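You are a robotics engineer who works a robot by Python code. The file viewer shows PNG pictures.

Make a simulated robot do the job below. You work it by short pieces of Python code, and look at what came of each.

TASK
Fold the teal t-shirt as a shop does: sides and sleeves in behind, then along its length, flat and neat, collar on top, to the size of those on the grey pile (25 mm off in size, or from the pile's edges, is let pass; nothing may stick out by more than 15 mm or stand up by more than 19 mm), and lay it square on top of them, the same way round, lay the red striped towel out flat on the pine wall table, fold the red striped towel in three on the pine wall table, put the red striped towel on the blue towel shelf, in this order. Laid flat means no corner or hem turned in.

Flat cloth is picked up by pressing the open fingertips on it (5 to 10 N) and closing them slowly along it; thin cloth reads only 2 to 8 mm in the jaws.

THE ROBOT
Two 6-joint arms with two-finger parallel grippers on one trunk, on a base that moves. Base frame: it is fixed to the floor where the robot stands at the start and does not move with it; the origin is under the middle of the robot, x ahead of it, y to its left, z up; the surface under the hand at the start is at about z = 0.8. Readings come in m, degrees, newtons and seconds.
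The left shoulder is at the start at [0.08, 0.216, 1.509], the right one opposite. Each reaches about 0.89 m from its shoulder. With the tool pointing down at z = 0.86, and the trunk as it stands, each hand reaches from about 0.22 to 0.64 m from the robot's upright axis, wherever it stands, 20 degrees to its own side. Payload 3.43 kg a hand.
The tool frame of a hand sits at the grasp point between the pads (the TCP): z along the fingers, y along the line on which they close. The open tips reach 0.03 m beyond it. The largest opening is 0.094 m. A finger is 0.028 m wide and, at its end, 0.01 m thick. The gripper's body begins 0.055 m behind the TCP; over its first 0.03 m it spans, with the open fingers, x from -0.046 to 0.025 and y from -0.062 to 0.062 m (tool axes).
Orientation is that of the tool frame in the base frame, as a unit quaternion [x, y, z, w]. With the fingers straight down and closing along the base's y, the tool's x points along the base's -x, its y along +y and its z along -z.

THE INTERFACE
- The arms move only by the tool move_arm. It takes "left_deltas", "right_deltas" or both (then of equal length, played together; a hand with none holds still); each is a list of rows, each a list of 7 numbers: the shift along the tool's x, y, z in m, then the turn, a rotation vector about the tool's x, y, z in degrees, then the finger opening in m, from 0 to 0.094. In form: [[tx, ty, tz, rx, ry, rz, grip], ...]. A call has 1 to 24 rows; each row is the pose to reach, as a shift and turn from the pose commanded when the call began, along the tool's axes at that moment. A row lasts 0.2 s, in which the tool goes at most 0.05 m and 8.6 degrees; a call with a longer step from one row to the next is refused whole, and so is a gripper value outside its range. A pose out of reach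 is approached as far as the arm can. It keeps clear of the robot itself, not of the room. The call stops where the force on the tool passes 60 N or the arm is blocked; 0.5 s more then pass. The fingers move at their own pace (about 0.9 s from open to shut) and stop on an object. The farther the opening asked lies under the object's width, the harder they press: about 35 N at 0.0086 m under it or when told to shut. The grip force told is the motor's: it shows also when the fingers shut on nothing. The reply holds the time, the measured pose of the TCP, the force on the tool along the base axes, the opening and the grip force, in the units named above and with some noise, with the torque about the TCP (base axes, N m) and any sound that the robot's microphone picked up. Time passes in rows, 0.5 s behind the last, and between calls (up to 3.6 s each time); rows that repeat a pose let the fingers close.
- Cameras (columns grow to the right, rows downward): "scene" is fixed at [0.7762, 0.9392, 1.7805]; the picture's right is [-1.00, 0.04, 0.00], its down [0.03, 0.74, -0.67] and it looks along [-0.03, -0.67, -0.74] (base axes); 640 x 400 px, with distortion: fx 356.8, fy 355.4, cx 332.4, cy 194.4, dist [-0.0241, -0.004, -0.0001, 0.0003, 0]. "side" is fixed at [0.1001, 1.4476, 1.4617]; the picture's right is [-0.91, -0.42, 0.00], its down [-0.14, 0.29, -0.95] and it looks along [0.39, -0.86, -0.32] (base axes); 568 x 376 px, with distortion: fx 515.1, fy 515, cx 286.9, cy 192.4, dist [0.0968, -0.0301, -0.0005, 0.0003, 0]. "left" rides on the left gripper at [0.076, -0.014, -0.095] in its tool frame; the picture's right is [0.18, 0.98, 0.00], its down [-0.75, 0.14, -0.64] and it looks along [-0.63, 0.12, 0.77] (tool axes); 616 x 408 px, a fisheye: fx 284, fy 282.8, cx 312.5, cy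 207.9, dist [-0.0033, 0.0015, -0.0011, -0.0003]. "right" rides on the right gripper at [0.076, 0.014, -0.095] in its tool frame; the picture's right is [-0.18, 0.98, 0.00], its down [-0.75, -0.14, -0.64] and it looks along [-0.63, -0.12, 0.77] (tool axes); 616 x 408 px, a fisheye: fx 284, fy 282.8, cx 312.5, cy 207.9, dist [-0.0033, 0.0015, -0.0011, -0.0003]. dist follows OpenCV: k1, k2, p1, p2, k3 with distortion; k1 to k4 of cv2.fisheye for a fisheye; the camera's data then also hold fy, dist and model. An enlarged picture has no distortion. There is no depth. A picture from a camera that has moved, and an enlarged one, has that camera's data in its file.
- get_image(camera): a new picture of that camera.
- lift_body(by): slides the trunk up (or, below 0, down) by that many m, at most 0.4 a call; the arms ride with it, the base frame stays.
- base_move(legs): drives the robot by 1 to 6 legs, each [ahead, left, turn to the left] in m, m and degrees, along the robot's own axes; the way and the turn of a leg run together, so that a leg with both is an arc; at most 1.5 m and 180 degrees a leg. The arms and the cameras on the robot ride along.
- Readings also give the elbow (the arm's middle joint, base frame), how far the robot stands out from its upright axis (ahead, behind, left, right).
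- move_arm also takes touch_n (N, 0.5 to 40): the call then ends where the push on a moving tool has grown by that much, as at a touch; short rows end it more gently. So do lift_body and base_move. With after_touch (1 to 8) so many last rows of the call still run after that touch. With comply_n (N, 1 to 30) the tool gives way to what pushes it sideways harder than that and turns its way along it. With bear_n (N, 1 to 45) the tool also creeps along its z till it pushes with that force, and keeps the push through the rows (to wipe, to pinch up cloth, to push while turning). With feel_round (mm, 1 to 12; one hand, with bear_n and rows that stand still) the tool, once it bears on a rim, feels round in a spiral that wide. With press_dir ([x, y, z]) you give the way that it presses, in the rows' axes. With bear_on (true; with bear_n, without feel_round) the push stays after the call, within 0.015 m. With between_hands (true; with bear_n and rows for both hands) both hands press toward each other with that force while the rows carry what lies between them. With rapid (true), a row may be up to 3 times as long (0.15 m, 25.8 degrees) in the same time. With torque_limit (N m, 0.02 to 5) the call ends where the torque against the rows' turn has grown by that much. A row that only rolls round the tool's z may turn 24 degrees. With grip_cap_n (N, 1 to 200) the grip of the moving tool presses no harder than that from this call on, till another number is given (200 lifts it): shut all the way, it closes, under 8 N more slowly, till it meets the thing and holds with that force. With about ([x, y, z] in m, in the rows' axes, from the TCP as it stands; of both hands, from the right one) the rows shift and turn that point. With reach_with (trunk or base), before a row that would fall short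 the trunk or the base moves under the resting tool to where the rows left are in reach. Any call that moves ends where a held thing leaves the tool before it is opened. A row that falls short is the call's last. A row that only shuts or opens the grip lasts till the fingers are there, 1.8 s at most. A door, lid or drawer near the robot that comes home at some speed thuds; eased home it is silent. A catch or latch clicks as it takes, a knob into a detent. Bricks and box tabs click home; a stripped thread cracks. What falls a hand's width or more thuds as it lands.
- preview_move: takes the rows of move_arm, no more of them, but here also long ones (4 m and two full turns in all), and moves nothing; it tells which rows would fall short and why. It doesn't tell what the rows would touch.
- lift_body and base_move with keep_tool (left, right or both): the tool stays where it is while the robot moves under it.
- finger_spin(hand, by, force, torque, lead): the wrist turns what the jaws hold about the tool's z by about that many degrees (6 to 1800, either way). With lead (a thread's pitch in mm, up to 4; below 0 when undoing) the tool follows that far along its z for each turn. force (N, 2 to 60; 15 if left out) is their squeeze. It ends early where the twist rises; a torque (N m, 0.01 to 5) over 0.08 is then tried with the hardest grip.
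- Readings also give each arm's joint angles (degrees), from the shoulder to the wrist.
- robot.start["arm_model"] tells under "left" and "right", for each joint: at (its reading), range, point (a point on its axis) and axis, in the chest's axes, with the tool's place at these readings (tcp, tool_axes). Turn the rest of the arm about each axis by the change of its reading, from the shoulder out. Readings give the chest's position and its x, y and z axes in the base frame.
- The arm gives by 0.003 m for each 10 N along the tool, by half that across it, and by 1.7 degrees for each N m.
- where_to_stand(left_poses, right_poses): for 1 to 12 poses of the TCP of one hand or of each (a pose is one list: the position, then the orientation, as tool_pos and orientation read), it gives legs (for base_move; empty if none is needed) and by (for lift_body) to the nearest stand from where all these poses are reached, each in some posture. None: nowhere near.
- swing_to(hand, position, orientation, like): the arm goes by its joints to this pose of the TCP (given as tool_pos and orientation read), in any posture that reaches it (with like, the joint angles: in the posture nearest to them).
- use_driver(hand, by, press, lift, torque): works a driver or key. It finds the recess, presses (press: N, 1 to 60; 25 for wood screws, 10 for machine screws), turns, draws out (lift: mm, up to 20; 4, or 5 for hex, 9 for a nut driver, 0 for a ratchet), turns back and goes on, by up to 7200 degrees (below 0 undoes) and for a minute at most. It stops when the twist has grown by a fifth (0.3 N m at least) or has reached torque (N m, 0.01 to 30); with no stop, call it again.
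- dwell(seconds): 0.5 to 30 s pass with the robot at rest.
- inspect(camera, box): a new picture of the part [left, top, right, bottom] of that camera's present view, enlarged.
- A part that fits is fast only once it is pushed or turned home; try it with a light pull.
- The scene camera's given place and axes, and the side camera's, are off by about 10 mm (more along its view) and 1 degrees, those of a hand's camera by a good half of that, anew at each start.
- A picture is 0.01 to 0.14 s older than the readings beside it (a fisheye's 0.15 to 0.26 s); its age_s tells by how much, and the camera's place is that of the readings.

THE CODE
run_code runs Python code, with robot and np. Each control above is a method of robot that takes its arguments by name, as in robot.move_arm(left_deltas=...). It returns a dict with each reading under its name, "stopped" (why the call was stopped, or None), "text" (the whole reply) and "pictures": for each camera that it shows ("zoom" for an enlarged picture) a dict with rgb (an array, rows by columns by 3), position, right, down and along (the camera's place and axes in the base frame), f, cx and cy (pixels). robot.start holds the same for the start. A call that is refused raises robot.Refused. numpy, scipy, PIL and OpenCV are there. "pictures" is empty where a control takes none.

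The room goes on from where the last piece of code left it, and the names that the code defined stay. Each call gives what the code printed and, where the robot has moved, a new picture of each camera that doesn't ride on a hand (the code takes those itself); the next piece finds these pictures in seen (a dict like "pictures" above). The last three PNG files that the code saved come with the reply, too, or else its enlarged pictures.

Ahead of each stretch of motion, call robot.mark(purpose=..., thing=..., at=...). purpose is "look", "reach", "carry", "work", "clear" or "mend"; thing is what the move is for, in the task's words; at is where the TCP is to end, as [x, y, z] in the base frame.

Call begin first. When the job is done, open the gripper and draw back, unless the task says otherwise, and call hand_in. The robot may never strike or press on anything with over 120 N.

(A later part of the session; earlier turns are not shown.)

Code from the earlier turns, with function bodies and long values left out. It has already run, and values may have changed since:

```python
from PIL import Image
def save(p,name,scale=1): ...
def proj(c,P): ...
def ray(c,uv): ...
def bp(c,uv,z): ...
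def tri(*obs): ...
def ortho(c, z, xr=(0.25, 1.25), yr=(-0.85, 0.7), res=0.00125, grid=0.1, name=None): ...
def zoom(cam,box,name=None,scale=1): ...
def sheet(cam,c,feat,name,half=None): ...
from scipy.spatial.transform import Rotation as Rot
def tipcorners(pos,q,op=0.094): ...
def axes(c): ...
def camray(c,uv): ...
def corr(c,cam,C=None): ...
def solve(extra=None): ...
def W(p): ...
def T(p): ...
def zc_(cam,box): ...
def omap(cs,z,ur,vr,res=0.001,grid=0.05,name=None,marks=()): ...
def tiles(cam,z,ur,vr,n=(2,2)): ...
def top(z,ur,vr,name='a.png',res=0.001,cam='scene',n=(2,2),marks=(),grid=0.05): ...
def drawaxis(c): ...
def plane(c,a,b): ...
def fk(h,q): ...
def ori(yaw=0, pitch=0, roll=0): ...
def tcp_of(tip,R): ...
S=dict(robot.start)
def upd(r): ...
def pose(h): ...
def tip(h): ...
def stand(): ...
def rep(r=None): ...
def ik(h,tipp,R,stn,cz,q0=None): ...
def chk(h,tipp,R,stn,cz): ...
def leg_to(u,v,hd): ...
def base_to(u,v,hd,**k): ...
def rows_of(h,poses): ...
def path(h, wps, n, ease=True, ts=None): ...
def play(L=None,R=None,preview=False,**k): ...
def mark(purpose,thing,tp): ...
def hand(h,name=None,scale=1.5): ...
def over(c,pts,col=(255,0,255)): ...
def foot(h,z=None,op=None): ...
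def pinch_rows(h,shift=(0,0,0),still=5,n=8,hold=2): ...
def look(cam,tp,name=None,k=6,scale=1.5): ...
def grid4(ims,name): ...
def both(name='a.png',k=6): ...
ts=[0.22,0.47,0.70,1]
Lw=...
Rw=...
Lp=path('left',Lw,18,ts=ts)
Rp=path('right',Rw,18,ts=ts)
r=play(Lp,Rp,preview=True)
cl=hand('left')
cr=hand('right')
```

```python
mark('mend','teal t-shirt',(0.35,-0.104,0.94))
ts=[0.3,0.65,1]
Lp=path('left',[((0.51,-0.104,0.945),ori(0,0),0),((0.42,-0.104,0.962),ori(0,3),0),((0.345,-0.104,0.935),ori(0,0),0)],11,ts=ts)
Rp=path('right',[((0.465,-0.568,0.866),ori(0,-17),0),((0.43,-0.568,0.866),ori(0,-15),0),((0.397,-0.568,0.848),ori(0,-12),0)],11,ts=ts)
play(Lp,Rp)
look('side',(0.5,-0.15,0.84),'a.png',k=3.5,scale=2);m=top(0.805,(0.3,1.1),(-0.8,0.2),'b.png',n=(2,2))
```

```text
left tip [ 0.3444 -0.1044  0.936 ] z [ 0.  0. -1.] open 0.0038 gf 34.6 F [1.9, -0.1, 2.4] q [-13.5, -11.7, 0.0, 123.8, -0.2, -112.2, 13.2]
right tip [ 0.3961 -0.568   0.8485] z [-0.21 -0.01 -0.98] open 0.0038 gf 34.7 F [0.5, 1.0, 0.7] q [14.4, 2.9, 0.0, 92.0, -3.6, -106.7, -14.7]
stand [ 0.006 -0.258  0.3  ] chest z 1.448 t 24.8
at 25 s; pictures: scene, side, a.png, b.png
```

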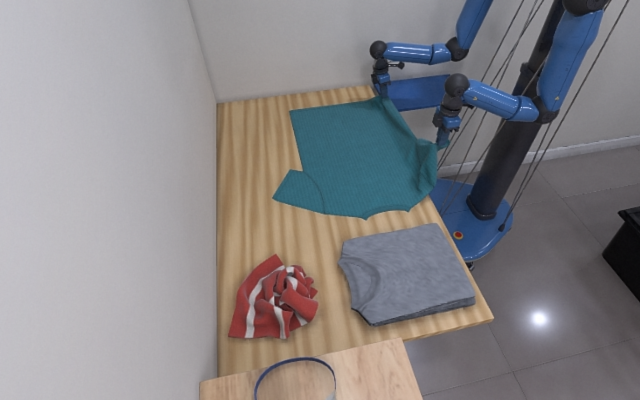

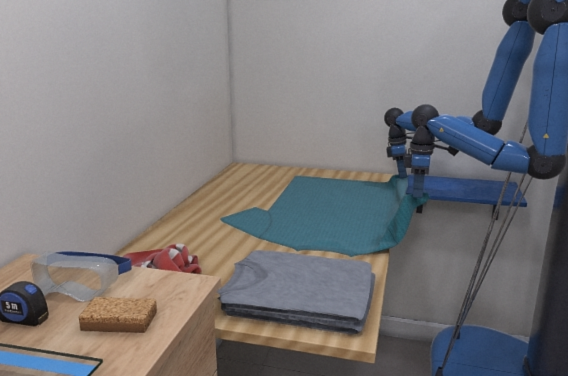

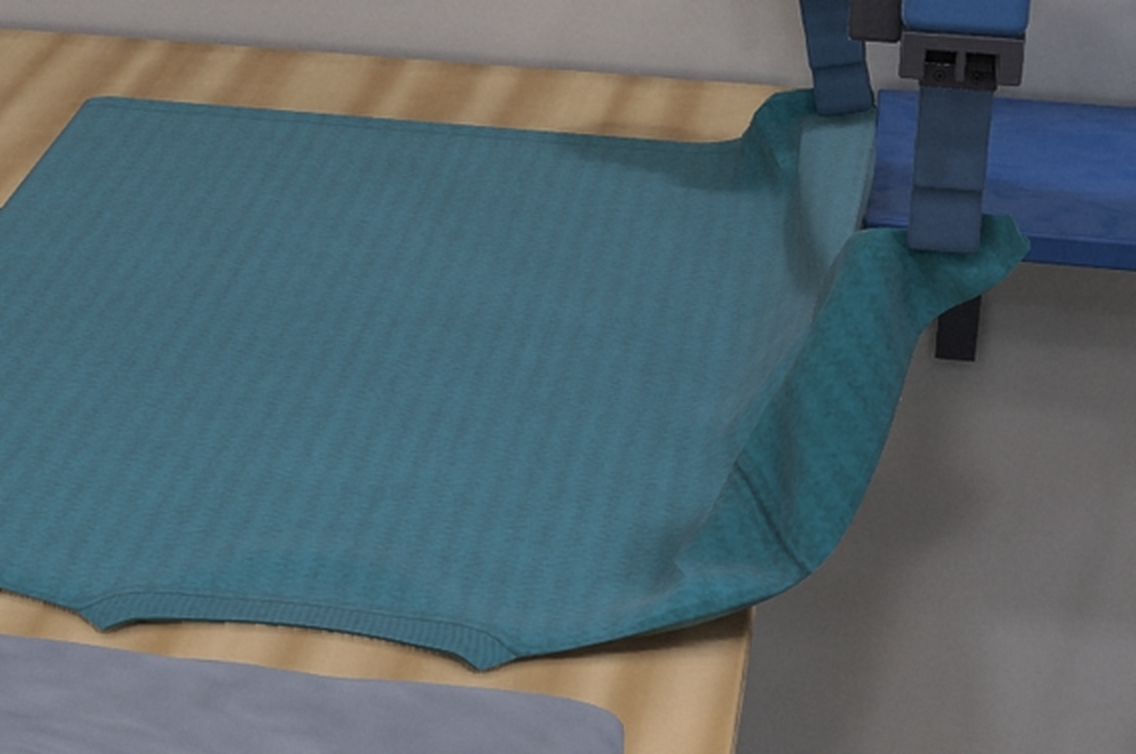

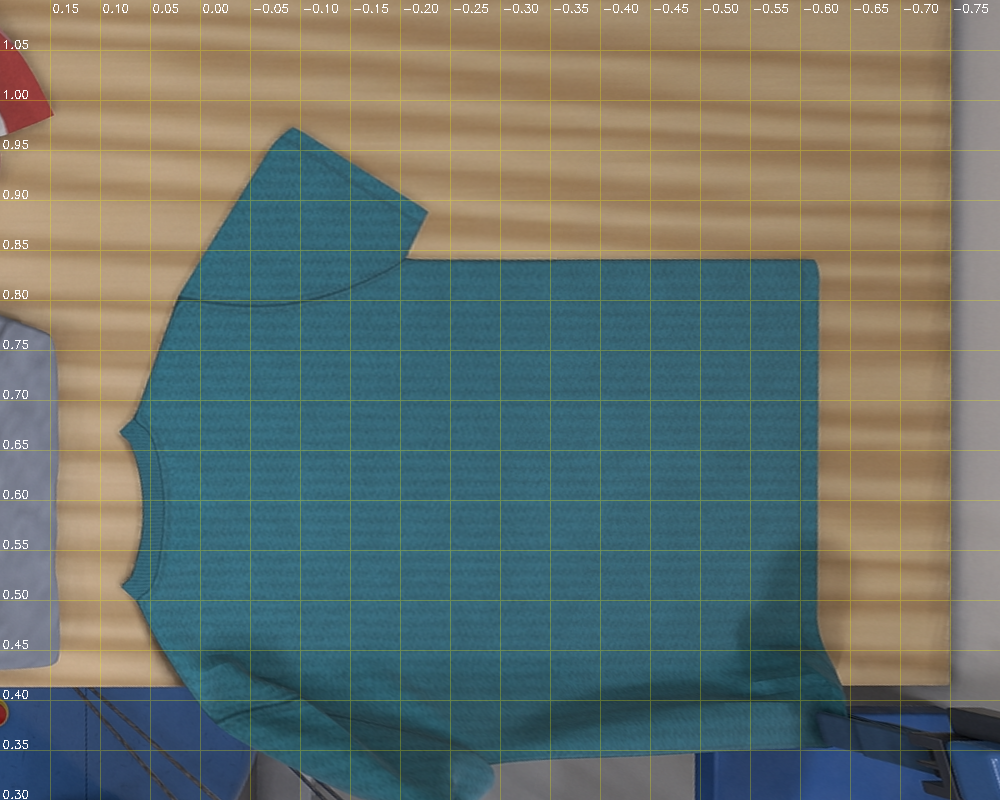

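```python
mark('work','teal t-shirt',(0.61,-0.104,0.825))
ts=[0.38,0.72,1]
Lp=path('left',[((0.43,-0.104,0.932),ori(0,-2),0),((0.50,-0.104,0.897),ori(0,-10),0),((0.543,-0.104,0.860),ori(0,-18),0)],12,ts=ts)
Rp=path('right',[((0.427,-0.568,0.847),ori(0,-20),0),((0.45,-0.568,0.839),ori(0,-26),0),((0.465,-0.568,0.831),ori(0,-29),0)],12,ts=ts)
r=play(Lp,Rp,preview=True)
if 'every row' in r['text']:
    play(Lp,Rp)
    look('side',(0.5,-0.15,0.84),'a.png',k=3.5,scale=2)
    cl=hand('left');cr=hand('right')
    def foldview(name='b.png',ur=(0.38,0.72),z=0.806):
        global cl,cr
        cl=hand('left');cr=hand('right')
        omap(cl,z,ur,(-0.45,0.15),0.0006,0.05,'t1.png');omap(cr,z,ur,(-0.72,-0.12),0.0006,0.05,'t2.png')
        Image.fromarray(np.vstack([np.array(Image.open('t1.png'))[:,:1000],np.array(Image.open('t2.png'))[:,:1000]])).save(name)
        import os;os.remove('t1.png');os.remove('t2.png')
    foldview()
```

```text
every row is in reach
left tip [ 0.5431 -0.1042  0.8588] z [-0.31 -0.01 -0.95] open 0.0038 gf 35.0 F [0.2, 1.7, 1.3] q [-6.6, 33.2, 0.0, 48.4, 2.3, -99.6, 6.3]
right tip [ 0.465  -0.5678  0.8309] z [-0.48  0.   -0.88] open 0.0038 gf 34.3 F [-2.9, 0.9, 2.1] q [11.0, 28.0, 0.0, 48.8, -5.2, -105.1, -10.9]
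stand [ 0.006 -0.258  0.3  ] chest z 1.448 t 28.3
at 29 s; pictures: scene, side, a.png, b.png
```

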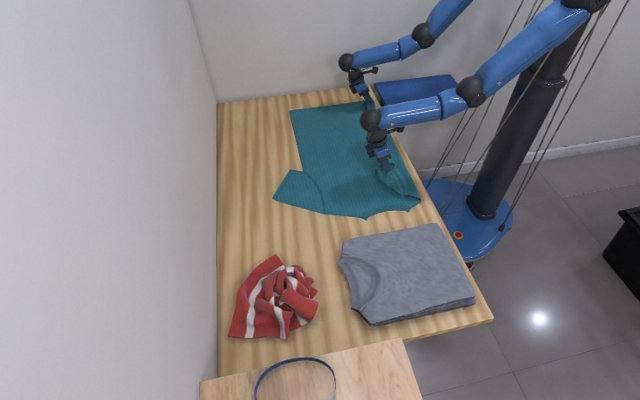

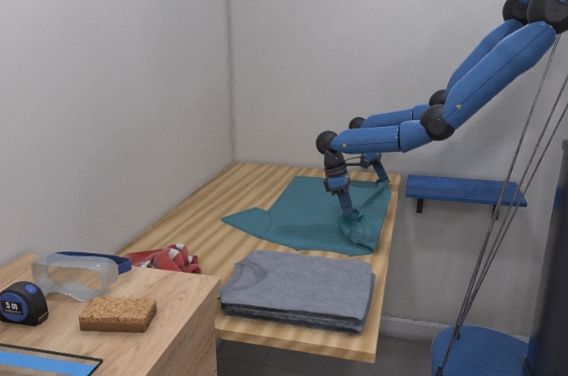

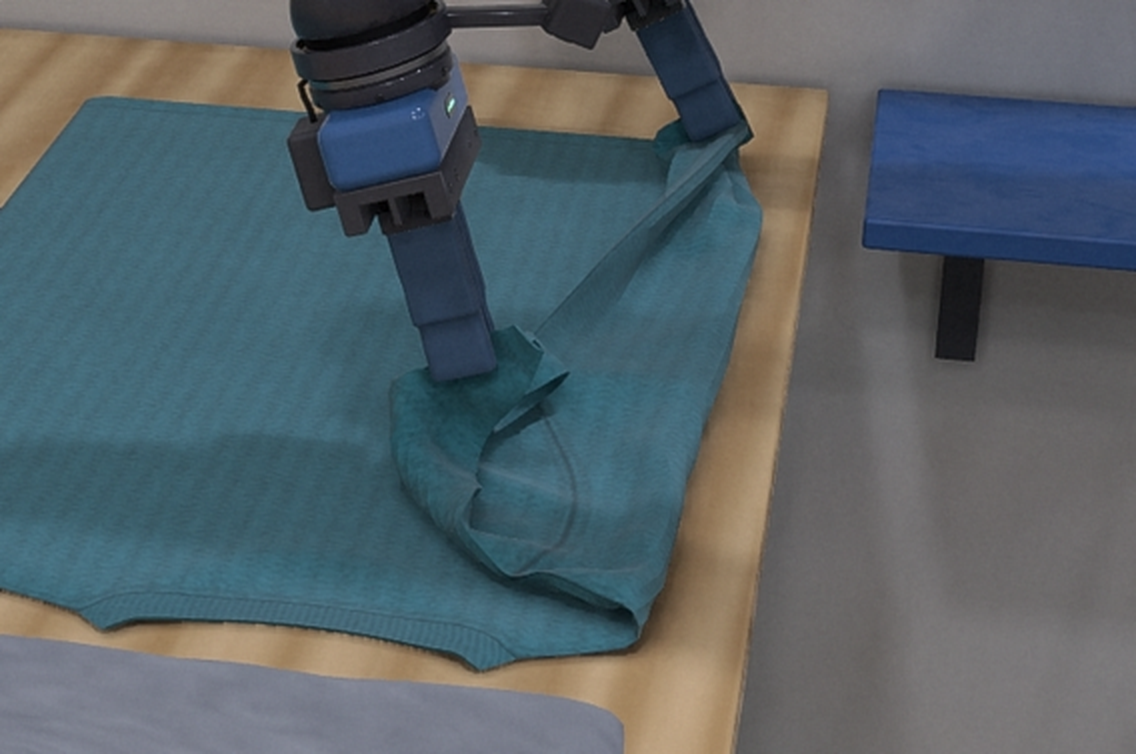

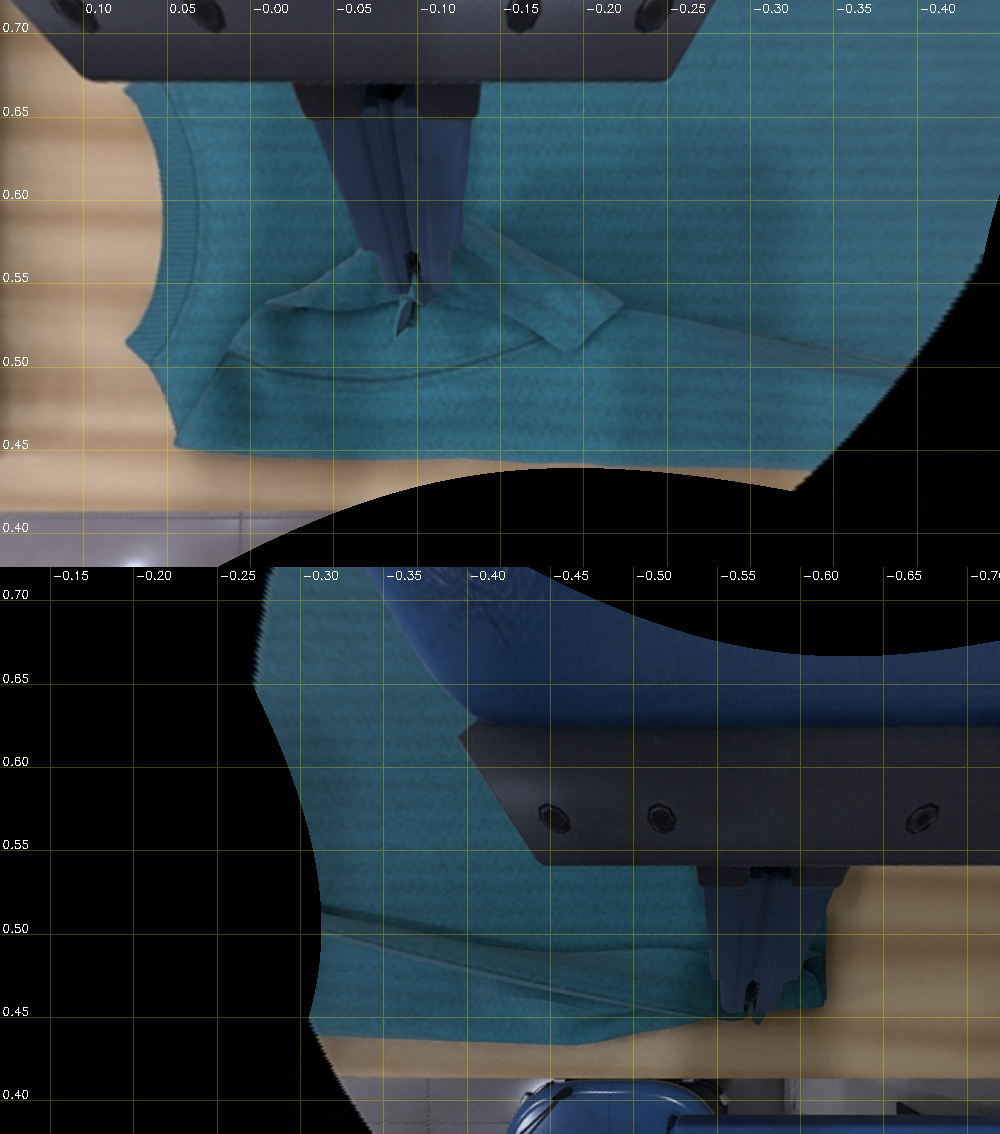

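```python
def lean(yaw,dirdeg,ang):
    # hand yawed, its body leaning by ang toward table direction dirdeg
    d=np.radians(dirdeg);ax=W([-np.sin(d),np.cos(d),0])
    return Rot.from_rotvec(ax*np.radians(ang)).as_matrix()@ori(yaw)
print(np.round(T(lean(0,0,30)[:,2]),2))
for stn in ((0.205,-0.265,-8),(0.2,-0.265,-10)):
  for cz in (1.448,):
    print(stn,cz)
    chk('left',tip('left'),pose('left')[1],stn,cz);chk('right',tip('right'),pose('right')[1],stn,cz)
    for a in (35,40,45):
        chk('left',(0.605,-0.104,0.825),lean(18,5,a),stn,cz);chk('right',(0.495,-0.565,0.822),lean(-70,-30,a),stn,cz)
```

```text
[-0.5   0.   -0.87]
(0.205, -0.265, -8) 1.448
left [ 0.543 -0.104  0.859] err 0.0 [   0   -8  104    3 -114    8] elbow [ 0.3  -0.06  1.08]
right [ 0.465 -0.568  0.831] err 4.2 [   6   -3   91   -7 -115  -15] elbow [ 0.27 -0.49  1.08]
left [ 0.605 -0.104  0.825] err 2.3 [   4   13   68    6 -115   23] elbow [ 0.43 -0.07  1.1 ]
right [ 0.495 -0.565  0.822] err 9.4 [  14    6   76    5 -115   49] elbow [ 0.32 -0.52  1.09]
left [ 0.605 -0.104  0.825] err 6.1 [   4   18   58    6 -115   22] elbow [ 0.46 -0.07  1.11]
right [ 0.495 -0.565  0.822] err 16.7 [  14   10   68    6 -115   49] elbow [ 0.34 -0.53  1.1 ]
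left [ 0.605 -0.104  0.825] err 5.2 [   5   23   48    7 -115   22] elbow [ 0.49 -0.07  1.13]
right [ 0.495 -0.565  0.822] err 20.1 [  14   15   56    6 -115   48] elbow [ 0.38 -0.54  1.11]
(0.2, -0.265, -10) 1.448
left [ 0.543 -0.104  0.859] err 0.0 [   3   -9  105    3 -114    8] elbow [ 0.3  -0.06  1.08]
right [ 0.465 -0.568  0.831] err 4.0 [   3   -1   89   -7 -115  -15] elbow [ 0.27 -0.5   1.08]
left [ 0.605 -0.104  0.825] err 3.1 [   7   13   68    5 -115   22] elbow [ 0.43 -0.07  1.1 ]
right [ 0.495 -0.565  0.822] err 7.0 [  11    8   74    6 -115   50] elbow [ 0.32 -0.52  1.09]
left [ 0.605 -0.104  0.825] err 7.1 [   7   17   59    6 -115   22] elbow [ 0.46 -0.07  1.11]
right [ 0.495 -0.565  0.822] err 13.3 [  11   12   65    6 -115   50] elbow [ 0.34 -0.53  1.1 ]
left [ 0.605 -0.104  0.825] err 6.4 [   7   22   48    6 -115   21] elbow [ 0.49 -0.08  1.13]
right [ 0.495 -0.565  0.822] err 15.5 [  11   18   53    7 -115   49] elbow [ 0.38 -0.54  1.11]
at 29 s; pictures: none, as the robot has not moved
```

```python
stn=(0.2,-0.262,-8);cz=1.473
chk('right',tip('right'),pose('right')[1],stand(),cz)
for a in (40,45):
    chk('left',(0.605,-0.104,0.825),lean(18,5,a),stn,cz);chk('right',(0.495,-0.565,0.822),lean(-70,-30,a),stn,cz)
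r=upd(robot.lift_body(by=0.025,keep_tool='both'));rep(r)
base_to(*stn,keep_tool='both');print(S['text'][:300])
```

```text
right [ 0.465 -0.568  0.831] err 0.0 [ 11  30  40  -5 -99 -11] elbow [ 0.3  -0.51  1.18]
left [ 0.605 -0.104  0.825] err 0.0 [   4   20   50    6 -110   22] elbow [ 0.47 -0.07  1.15]
right [ 0.495 -0.565  0.822] err 0.0 [  14   12   61    5 -113   48] elbow [ 0.35 -0.53  1.13]
left [ 0.605 -0.104  0.825] err 0.0 [   4   26   37    6 -108   21] elbow [ 0.5  -0.07  1.17]
right [ 0.495 -0.565  0.822] err 0.0 [  14   17   52    6 -114   48] elbow [ 0.38 -0.54  1.14]
left tip [ 0.5431 -0.1043  0.8584] z [-0.31 -0.01 -0.95] open 0.0038 gf 34.9 F [0.2, 0.8, 1.1] q [-6.7, 35.6, 0.0, 39.2, 2.3, -92.8, 6.0]
right tip [ 0.4656 -0.5677  0.8309] z [-0.48  0.   -0.88] open 0.0038 gf 34.1 F [-1.6, 0.2, 1.4] q [11.0, 31.1, 0.0, 38.4, -5.0, -97.9, -10.2]
stand [ 0.006 -0.258  0.3  ] chest z 1.4735 t 29.8
left tip [ 0.5427 -0.1048  0.8593] z [-0.31 -0.01 -0.95] open 0.0038 gf 34.9 F [-0.2, 0.4, 1.1] q [0.3, -6.7, 0.0, 98.6, 2.8, -109.8, 8.2]
right tip [ 0.4651 -0.5682  0.8308] z [-0.49  0.   -0.87] open 0.0038 gf 34.7 F [-1.6, 0.8, 0.4] q [5.5, -0.8, 0.0, 84.0, -6.8, -111.4, -14.6]
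stand [ 0.196 -0.264 -7.8  ] chest z 1.4735 t 34.4
clock: 34.4
left_tool_pos: [0.5618, -0.0023, 0.8878]
left_orientation: [-0.09, 0.983, -0.017, -0.156]
left_force: [-0.2, 0.4, 1.1]
left_torque: [-0.02, -0.14, -0.16]
left_opening: 0.0038
left_finger_force: 34.9
left_joint angles: [0.3, -6.7, 0.0, 98.6, 2.8, -109.8, 8.2]
left_elbow: [0.306, -0.005, 1
at 35 s; pictures: scene, side
```

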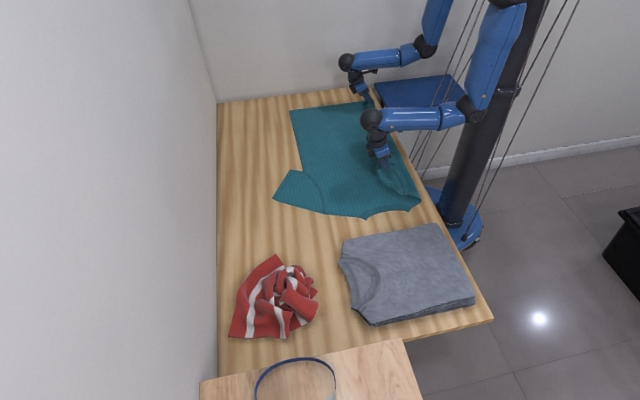

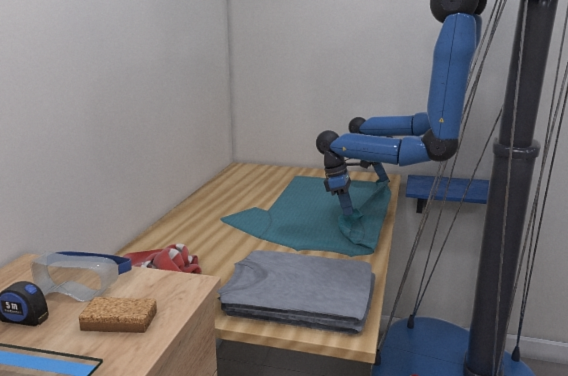

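```python
Lp=path('left',[((0.597,-0.104,0.828),lean(18,5,44),0)],13)
Rp=path('right',[((0.492,-0.566,0.825),lean(-70,-30,44),0)],13)
r=play(Lp,Rp,preview=True)
if 'every row' in r['text']:
    play(Lp,Rp)
    look('side',(0.5,-0.15,0.84),'a.png',k=3.5,scale=2);foldview();both('c.png')
```

```text
every row is in reach
left tip [ 0.5969 -0.1043  0.8286] z [-0.69 -0.06 -0.72] open 0.0038 gf 35.0 F [-1.7, -1.0, 4.5] q [4.4, 23.1, 0.0, 44.2, 6.3, -110.8, 21.5]
right tip [ 0.4921 -0.5657  0.8256] z [-0.6   0.35 -0.72] open 0.0036 gf 33.8 F [-2.5, 2.3, 2.1] q [14.3, 15.3, 0.0, 55.7, 6.0, -114.4, 47.9]
stand [ 0.196 -0.264 -7.8  ] chest z 1.4735 t 37.7
at 38 s; pictures: scene, side, a.png, b.png, c.png
```

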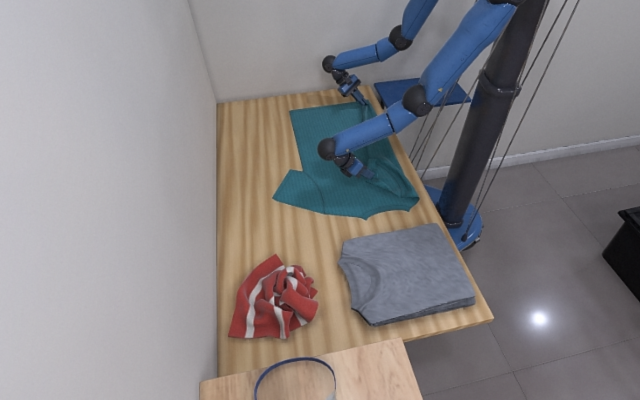

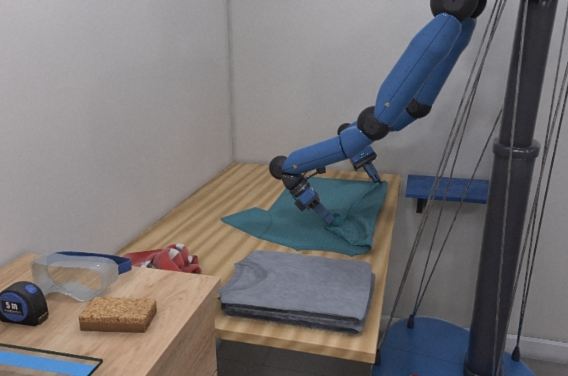

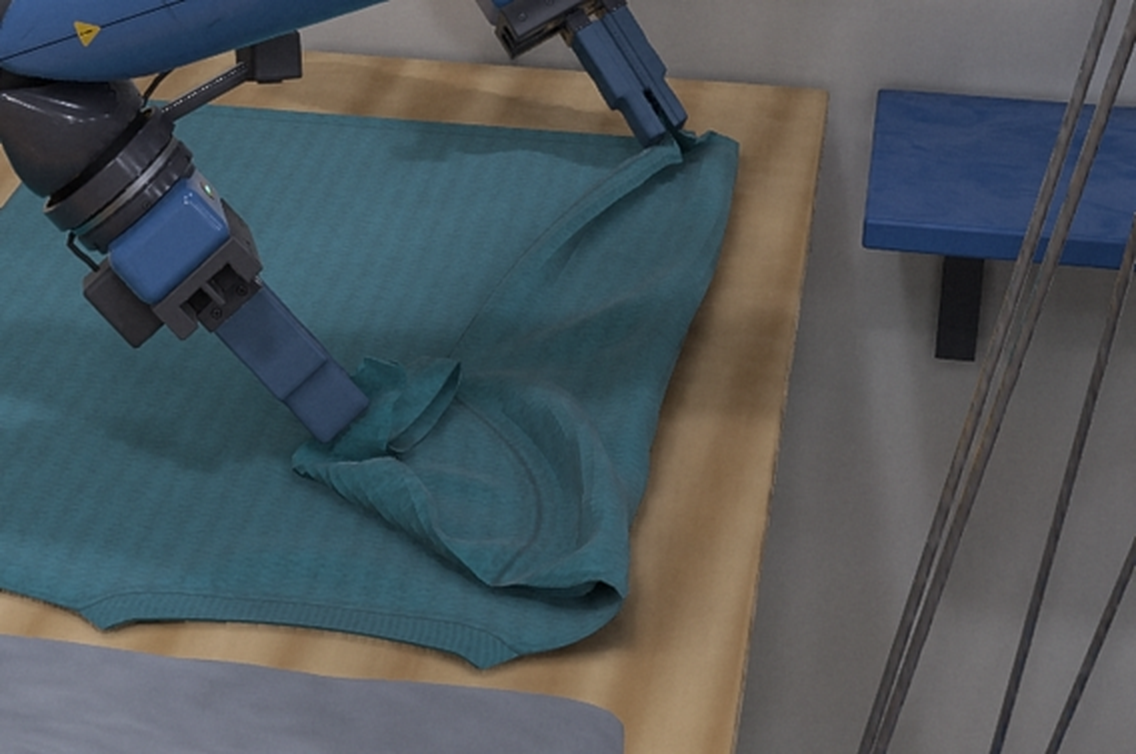

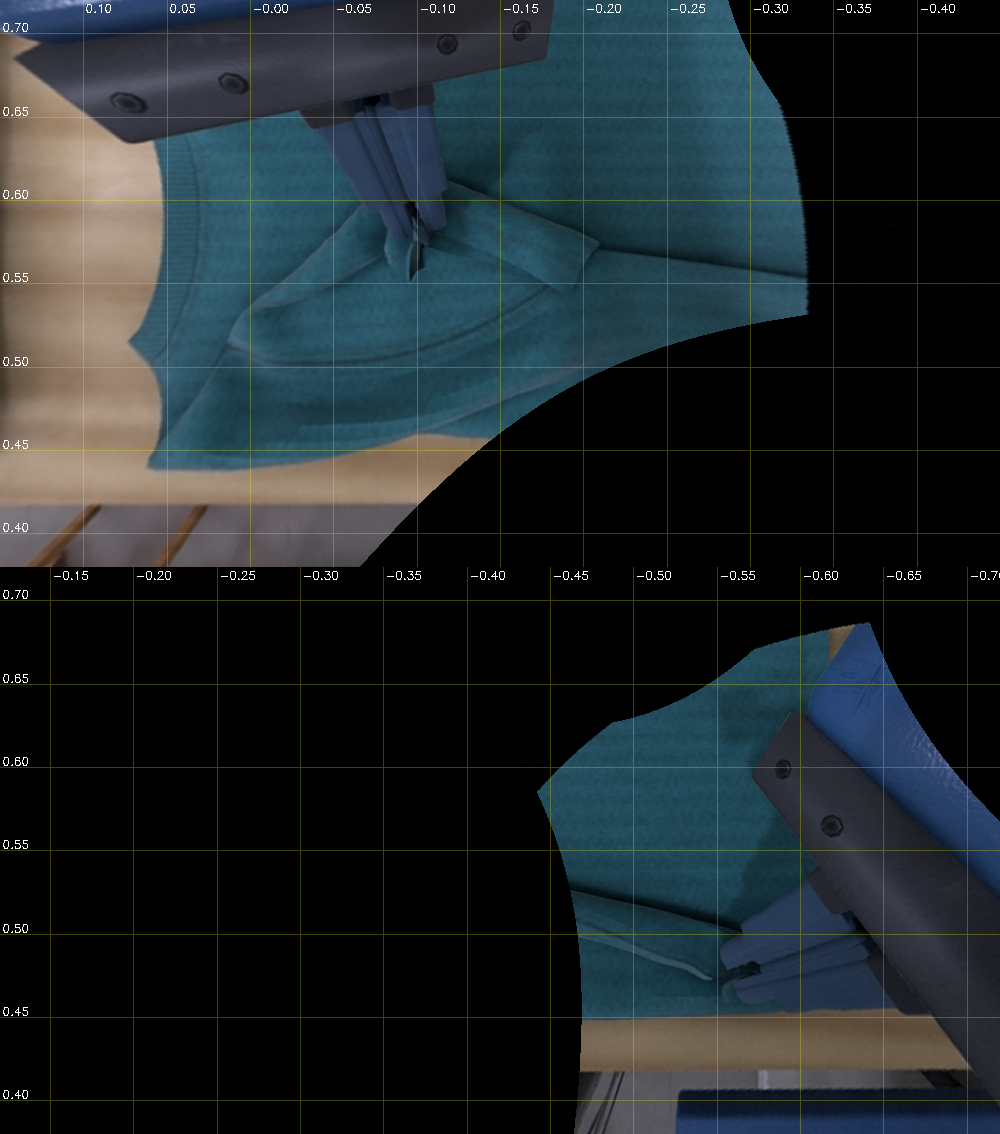

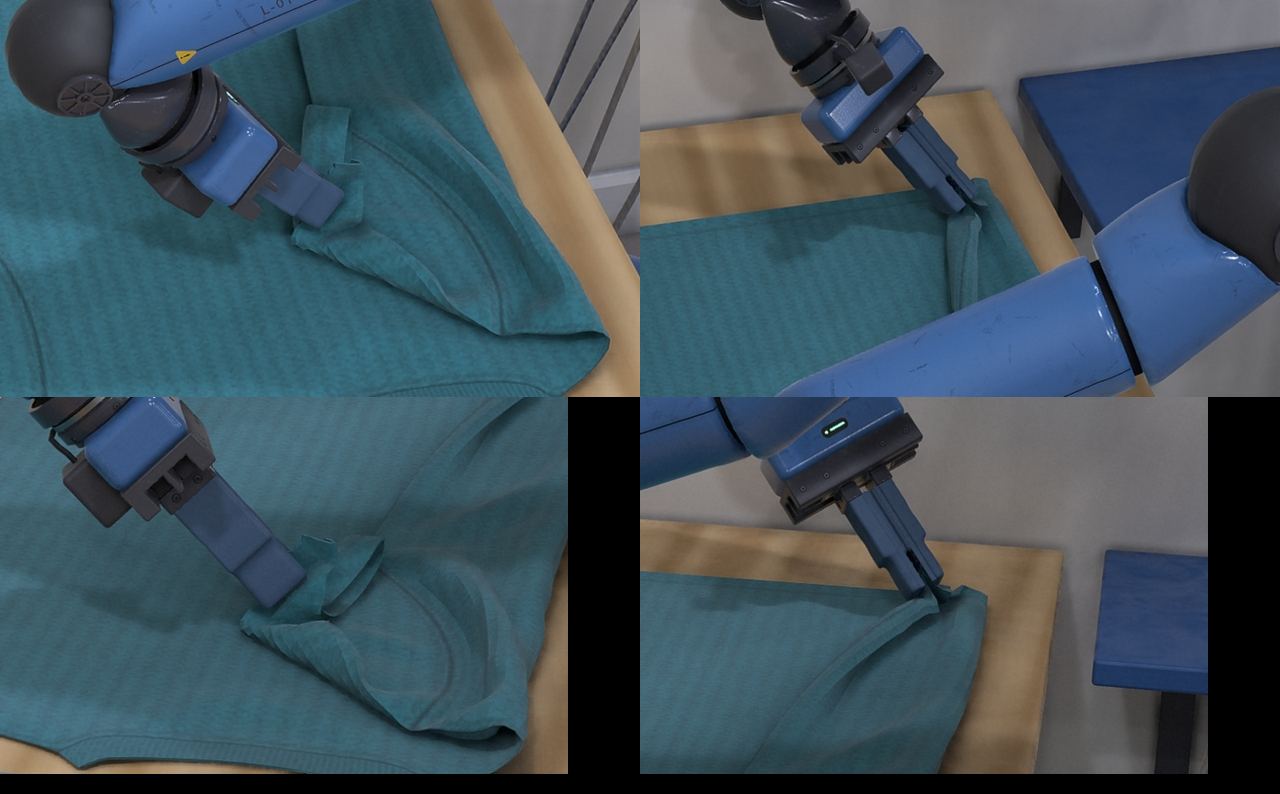

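```python
mark('clear','teal t-shirt',(0.66,-0.10,0.85))
RL=lean(18,5,44);RR=lean(-70,-30,44)
Lp=path('left',[((0.598,-0.104,0.828),RL,0.035),((0.603,-0.104,0.828),RL,0.04),((0.665,-0.098,0.838),RL,0.04)],12,ts=[0.25,0.45,1],ease=False)
Rp=path('right',[((0.492,-0.566,0.829),RR,0.035),((0.496,-0.568,0.829),RR,0.04),((0.548,-0.603,0.838),RR,0.04)],12,ts=[0.25,0.45,1],ease=False)
r=play(Lp,Rp,preview=True)
```

```text
left hand would fall short: row 11, 12 (row 11: the arm is stretched; short by 0.014 m and 0.0 degrees; the last pose is in reach with the trunk moved by -0.05 m; with reach_with the robot looks for a place from which the rows are in reach)
at 38 s; pictures: scene, side
```

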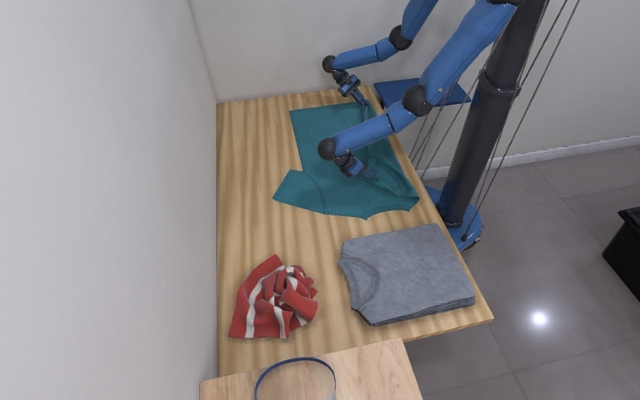

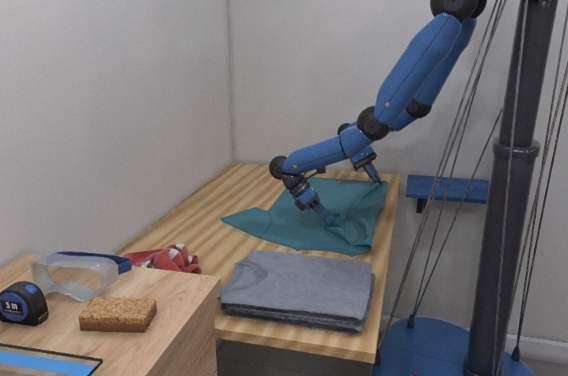

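```python
Lp=path('left',[((0.598,-0.104,0.828),RL,0.035),((0.603,-0.104,0.828),RL,0.04),((0.675,-0.098,0.835),lean(12,5,24),0.04)],13,ts=[0.23,0.42,1],ease=False)
Rp=path('right',[((0.492,-0.566,0.829),RR,0.035),((0.496,-0.568,0.829),RR,0.04),((0.556,-0.605,0.835),lean(-60,-25,28),0.04)],13,ts=[0.23,0.42,1],ease=False)
r=play(Lp,Rp,preview=True)
if 'every row' in r['text']:
    play(Lp,Rp)
    look('side',(0.5,-0.15,0.84),'a.png',k=3.5,scale=2);foldview();both('c.png')
```

```text
every row is in reach
left tip [ 0.6755 -0.0978  0.8348] z [-0.41 -0.03 -0.91] open 0.0403 gf 0.0 F [0.1, -0.2, 2.1] q [4.5, 20.6, 0.0, 58.3, 3.4, -102.7, 15.4]
right tip [ 0.5561 -0.6051  0.8347] z [-0.43  0.2  -0.88] open 0.0397 gf 0.1 F [-1.3, 0.9, 0.1] q [13.6, 16.1, 0.0, 63.6, 1.6, -107.7, 38.6]
stand [ 0.196 -0.264 -7.8  ] chest z 1.4735 t 41.3
at 41 s; pictures: scene, side, a.png, b.png, c.png
```

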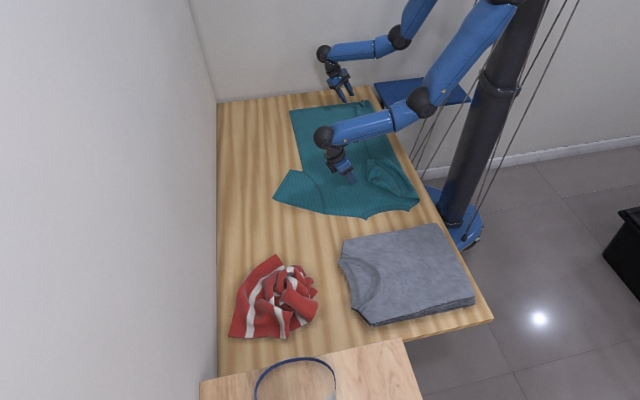

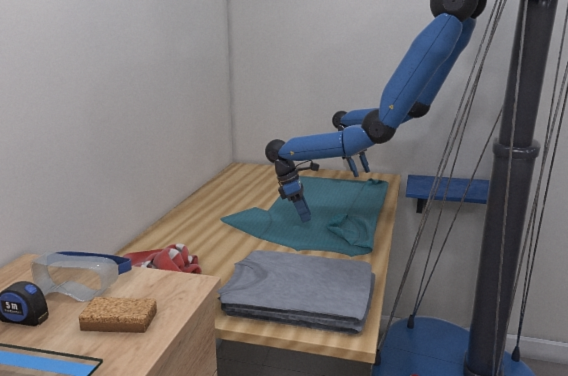

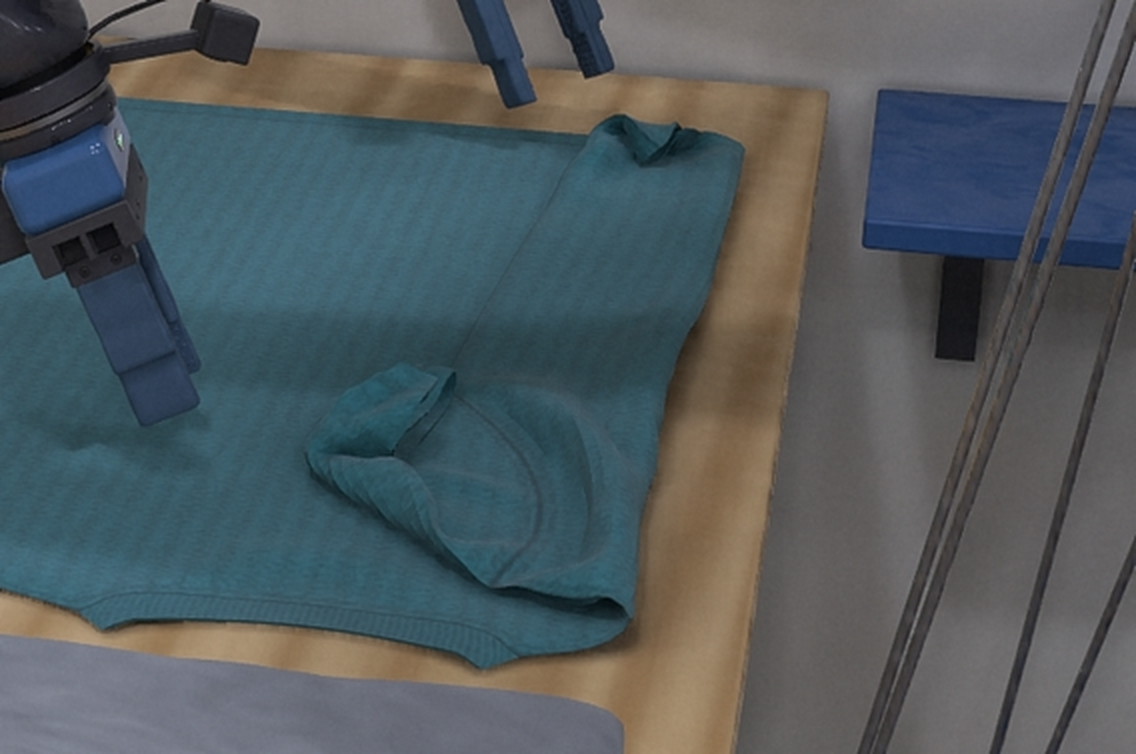

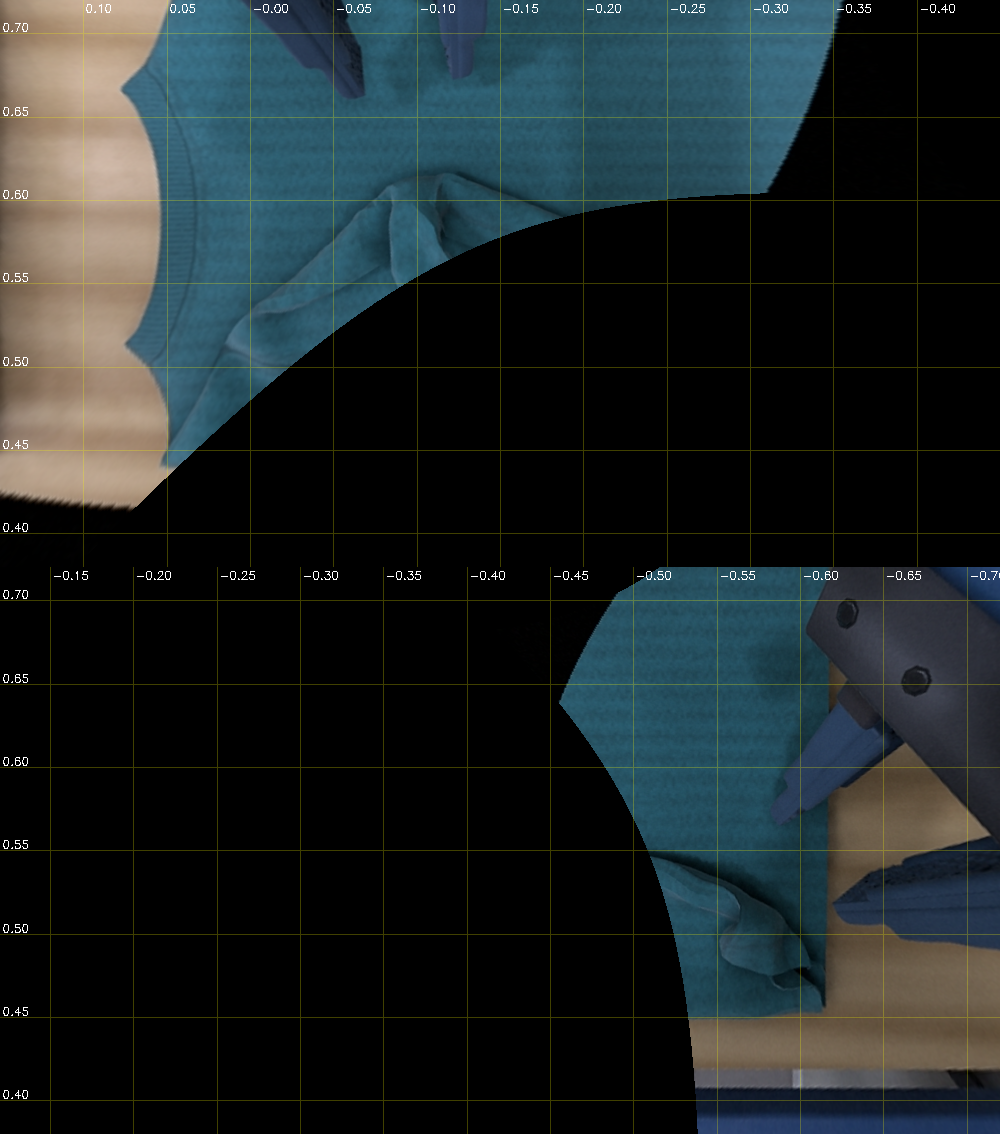

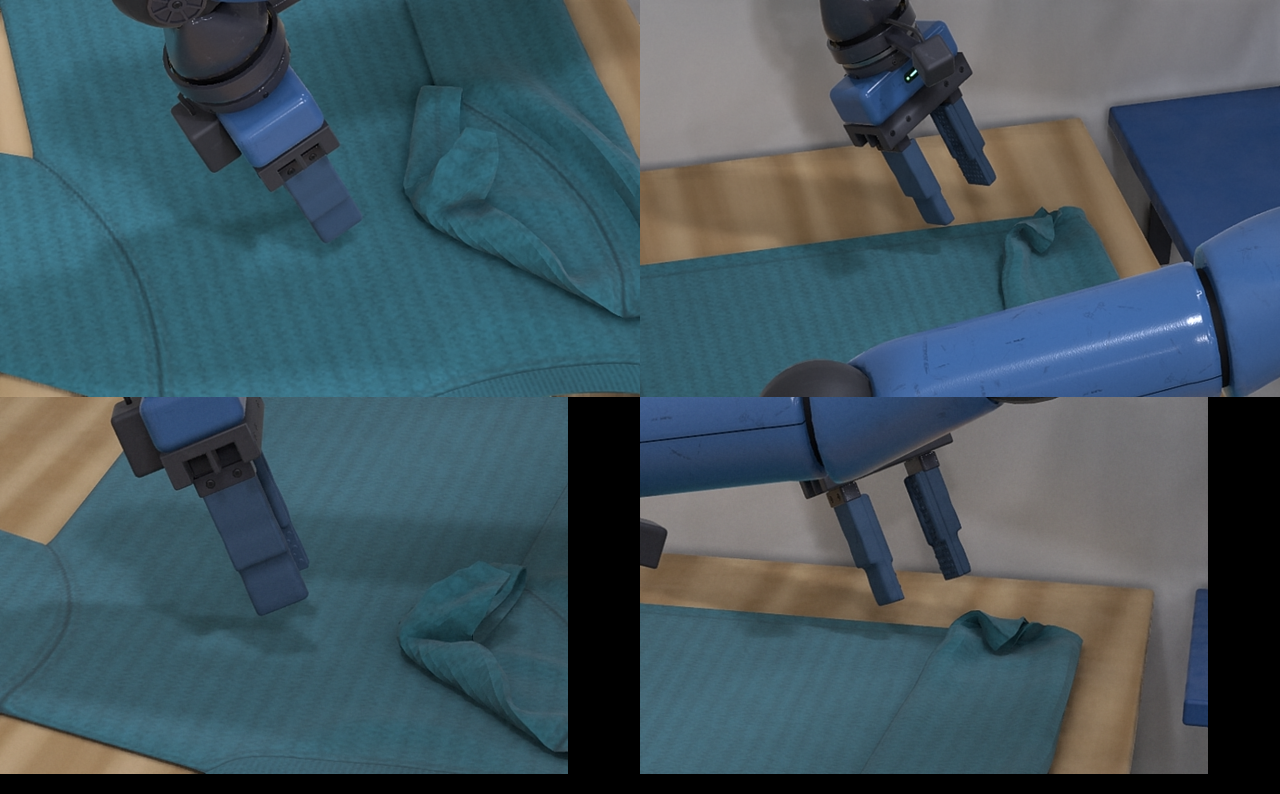

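```python
a1=look('scene',(0.55,-0.1,0.81),'a.png',k=6,scale=2);a2=look('side',(0.55,-0.1,0.81),'b.png',k=6,scale=2)
top(0.812,(0.38,0.75),(-0.7,0.12),'c.png',n=(1,3),res=0.0006);
```

```text
at 41 s; pictures: a.png, b.png, c.png
```

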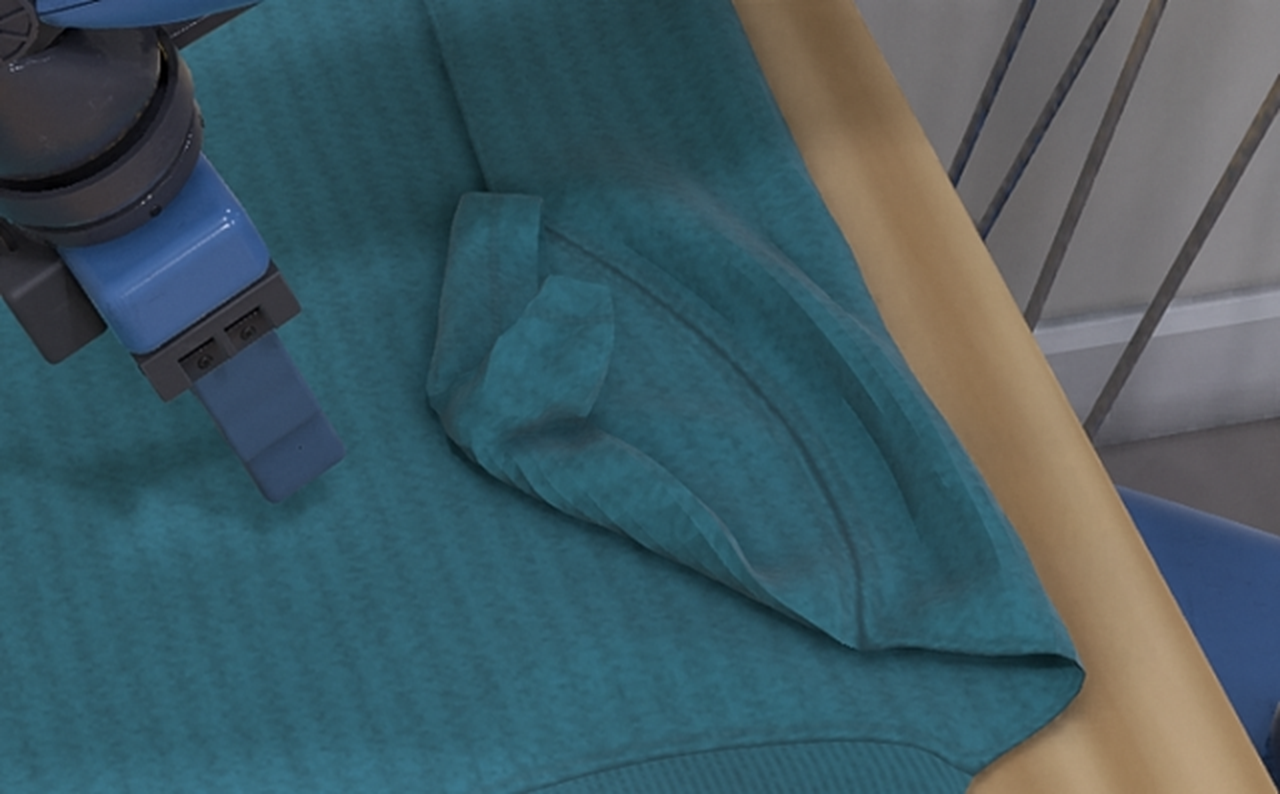

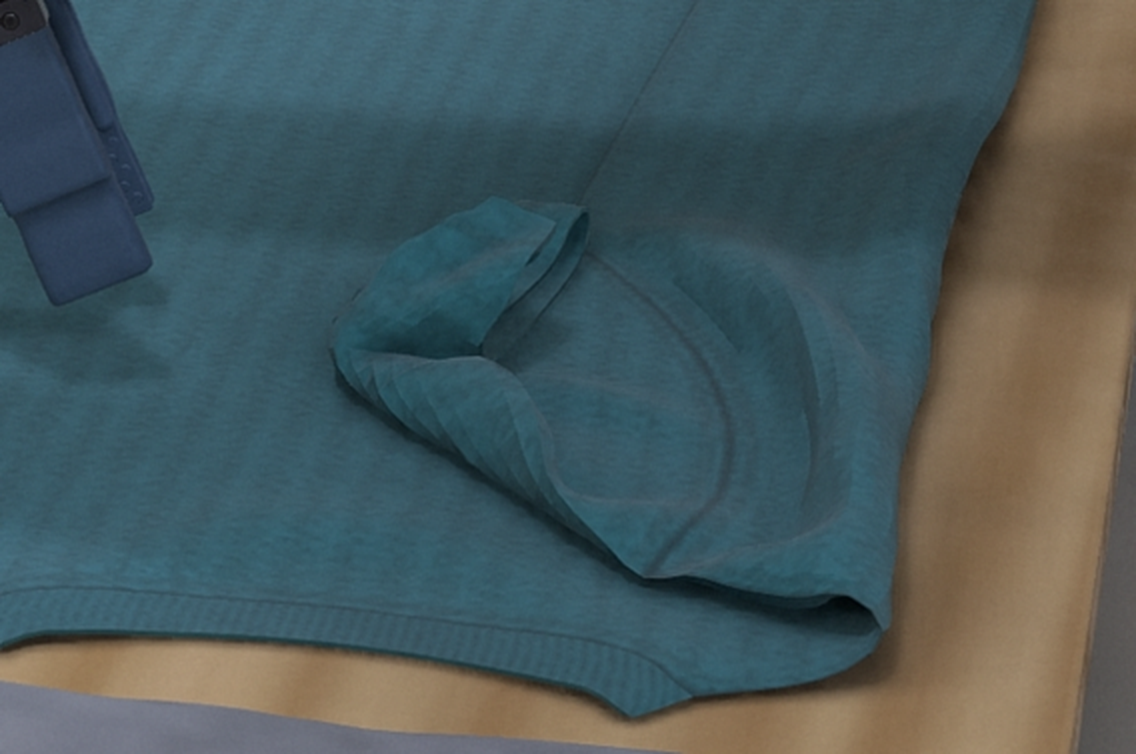

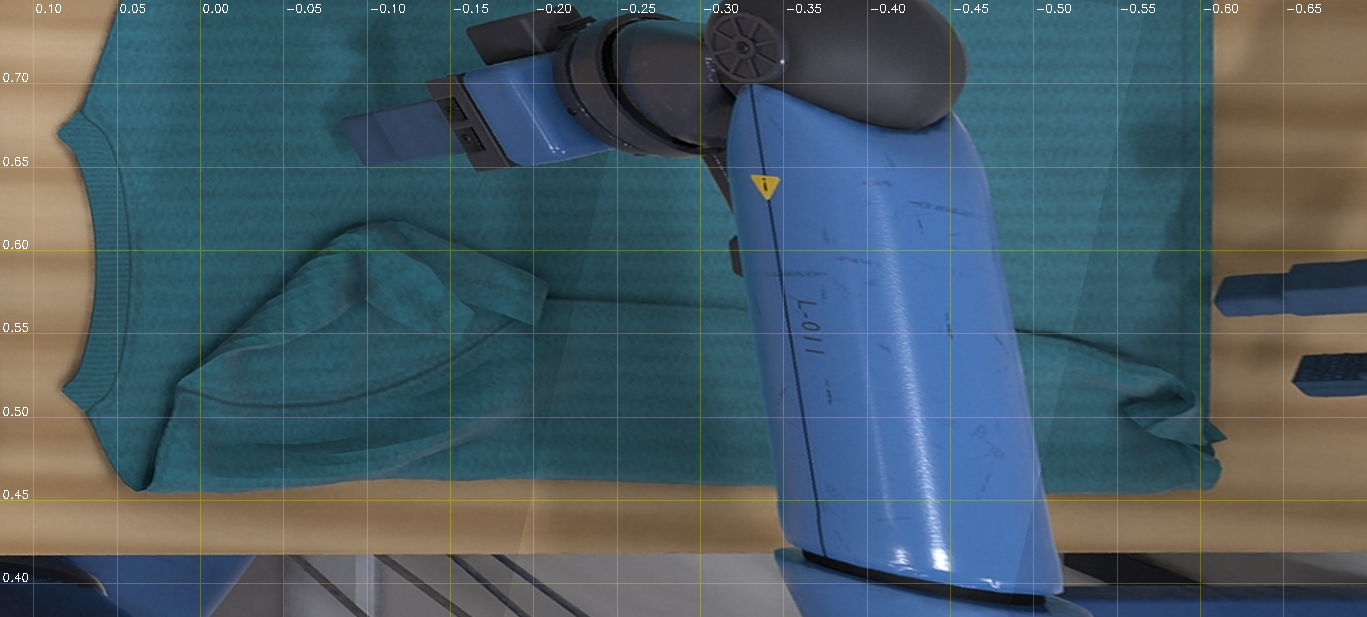

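```python
def tr(a,b,ca,cb,s=2):
    P,e=tri((ca,np.array(a)/s),(cb,np.array(b)/s));return np.round(T(P),4),e
for k,a,b in [('shoulder pt',(858,648),(650,577)),('sleeve low corner',(542,198),(587,210)),('tip1',(550,276),(493,197)),('tip2',(610,286),(556,223)),('crease',(590,415),(482,345)),('fold end',(1083,672),(888,628)),('collar base',(970,775),(692,698)),('bend',(432,400),(333,345))]:
    print(k,tr(a,b,a1,a2))
b1=look('scene',(0.5,-0.57,0.81),'a.png',k=10,scale=2);b2=look('side',(0.5,-0.57,0.81),'b.png',k=10,scale=2)
save(zc_('right',[60,20,400,240]),'c.png',1.5)
```

```text
shoulder pt (array([0.5166, 0.0104, 0.8072]), [0.0003, 0.0003])
sleeve low corner (array([ 0.5596, -0.1873,  0.8238]), [0.0005, 0.0005])
tip1 (array([ 0.5775, -0.1259,  0.8494]), [0.0002, 0.0002])
tip2 (array([ 0.5593, -0.12  ,  0.8463]), [0.0006, 0.0006])
crease (array([ 0.5735, -0.0883,  0.8228]), [0.0004, 0.0004])
fold end (array([0.4563, 0.0398, 0.8142]), [0.0006, 0.0006])
collar base (array([0.4992, 0.0617, 0.8015]), [0.0003, 0.0003])
bend (array([ 0.6167, -0.1193,  0.8065]), [0.0021, 0.0021])
at 41 s; pictures: a.png, b.png, c.png
```

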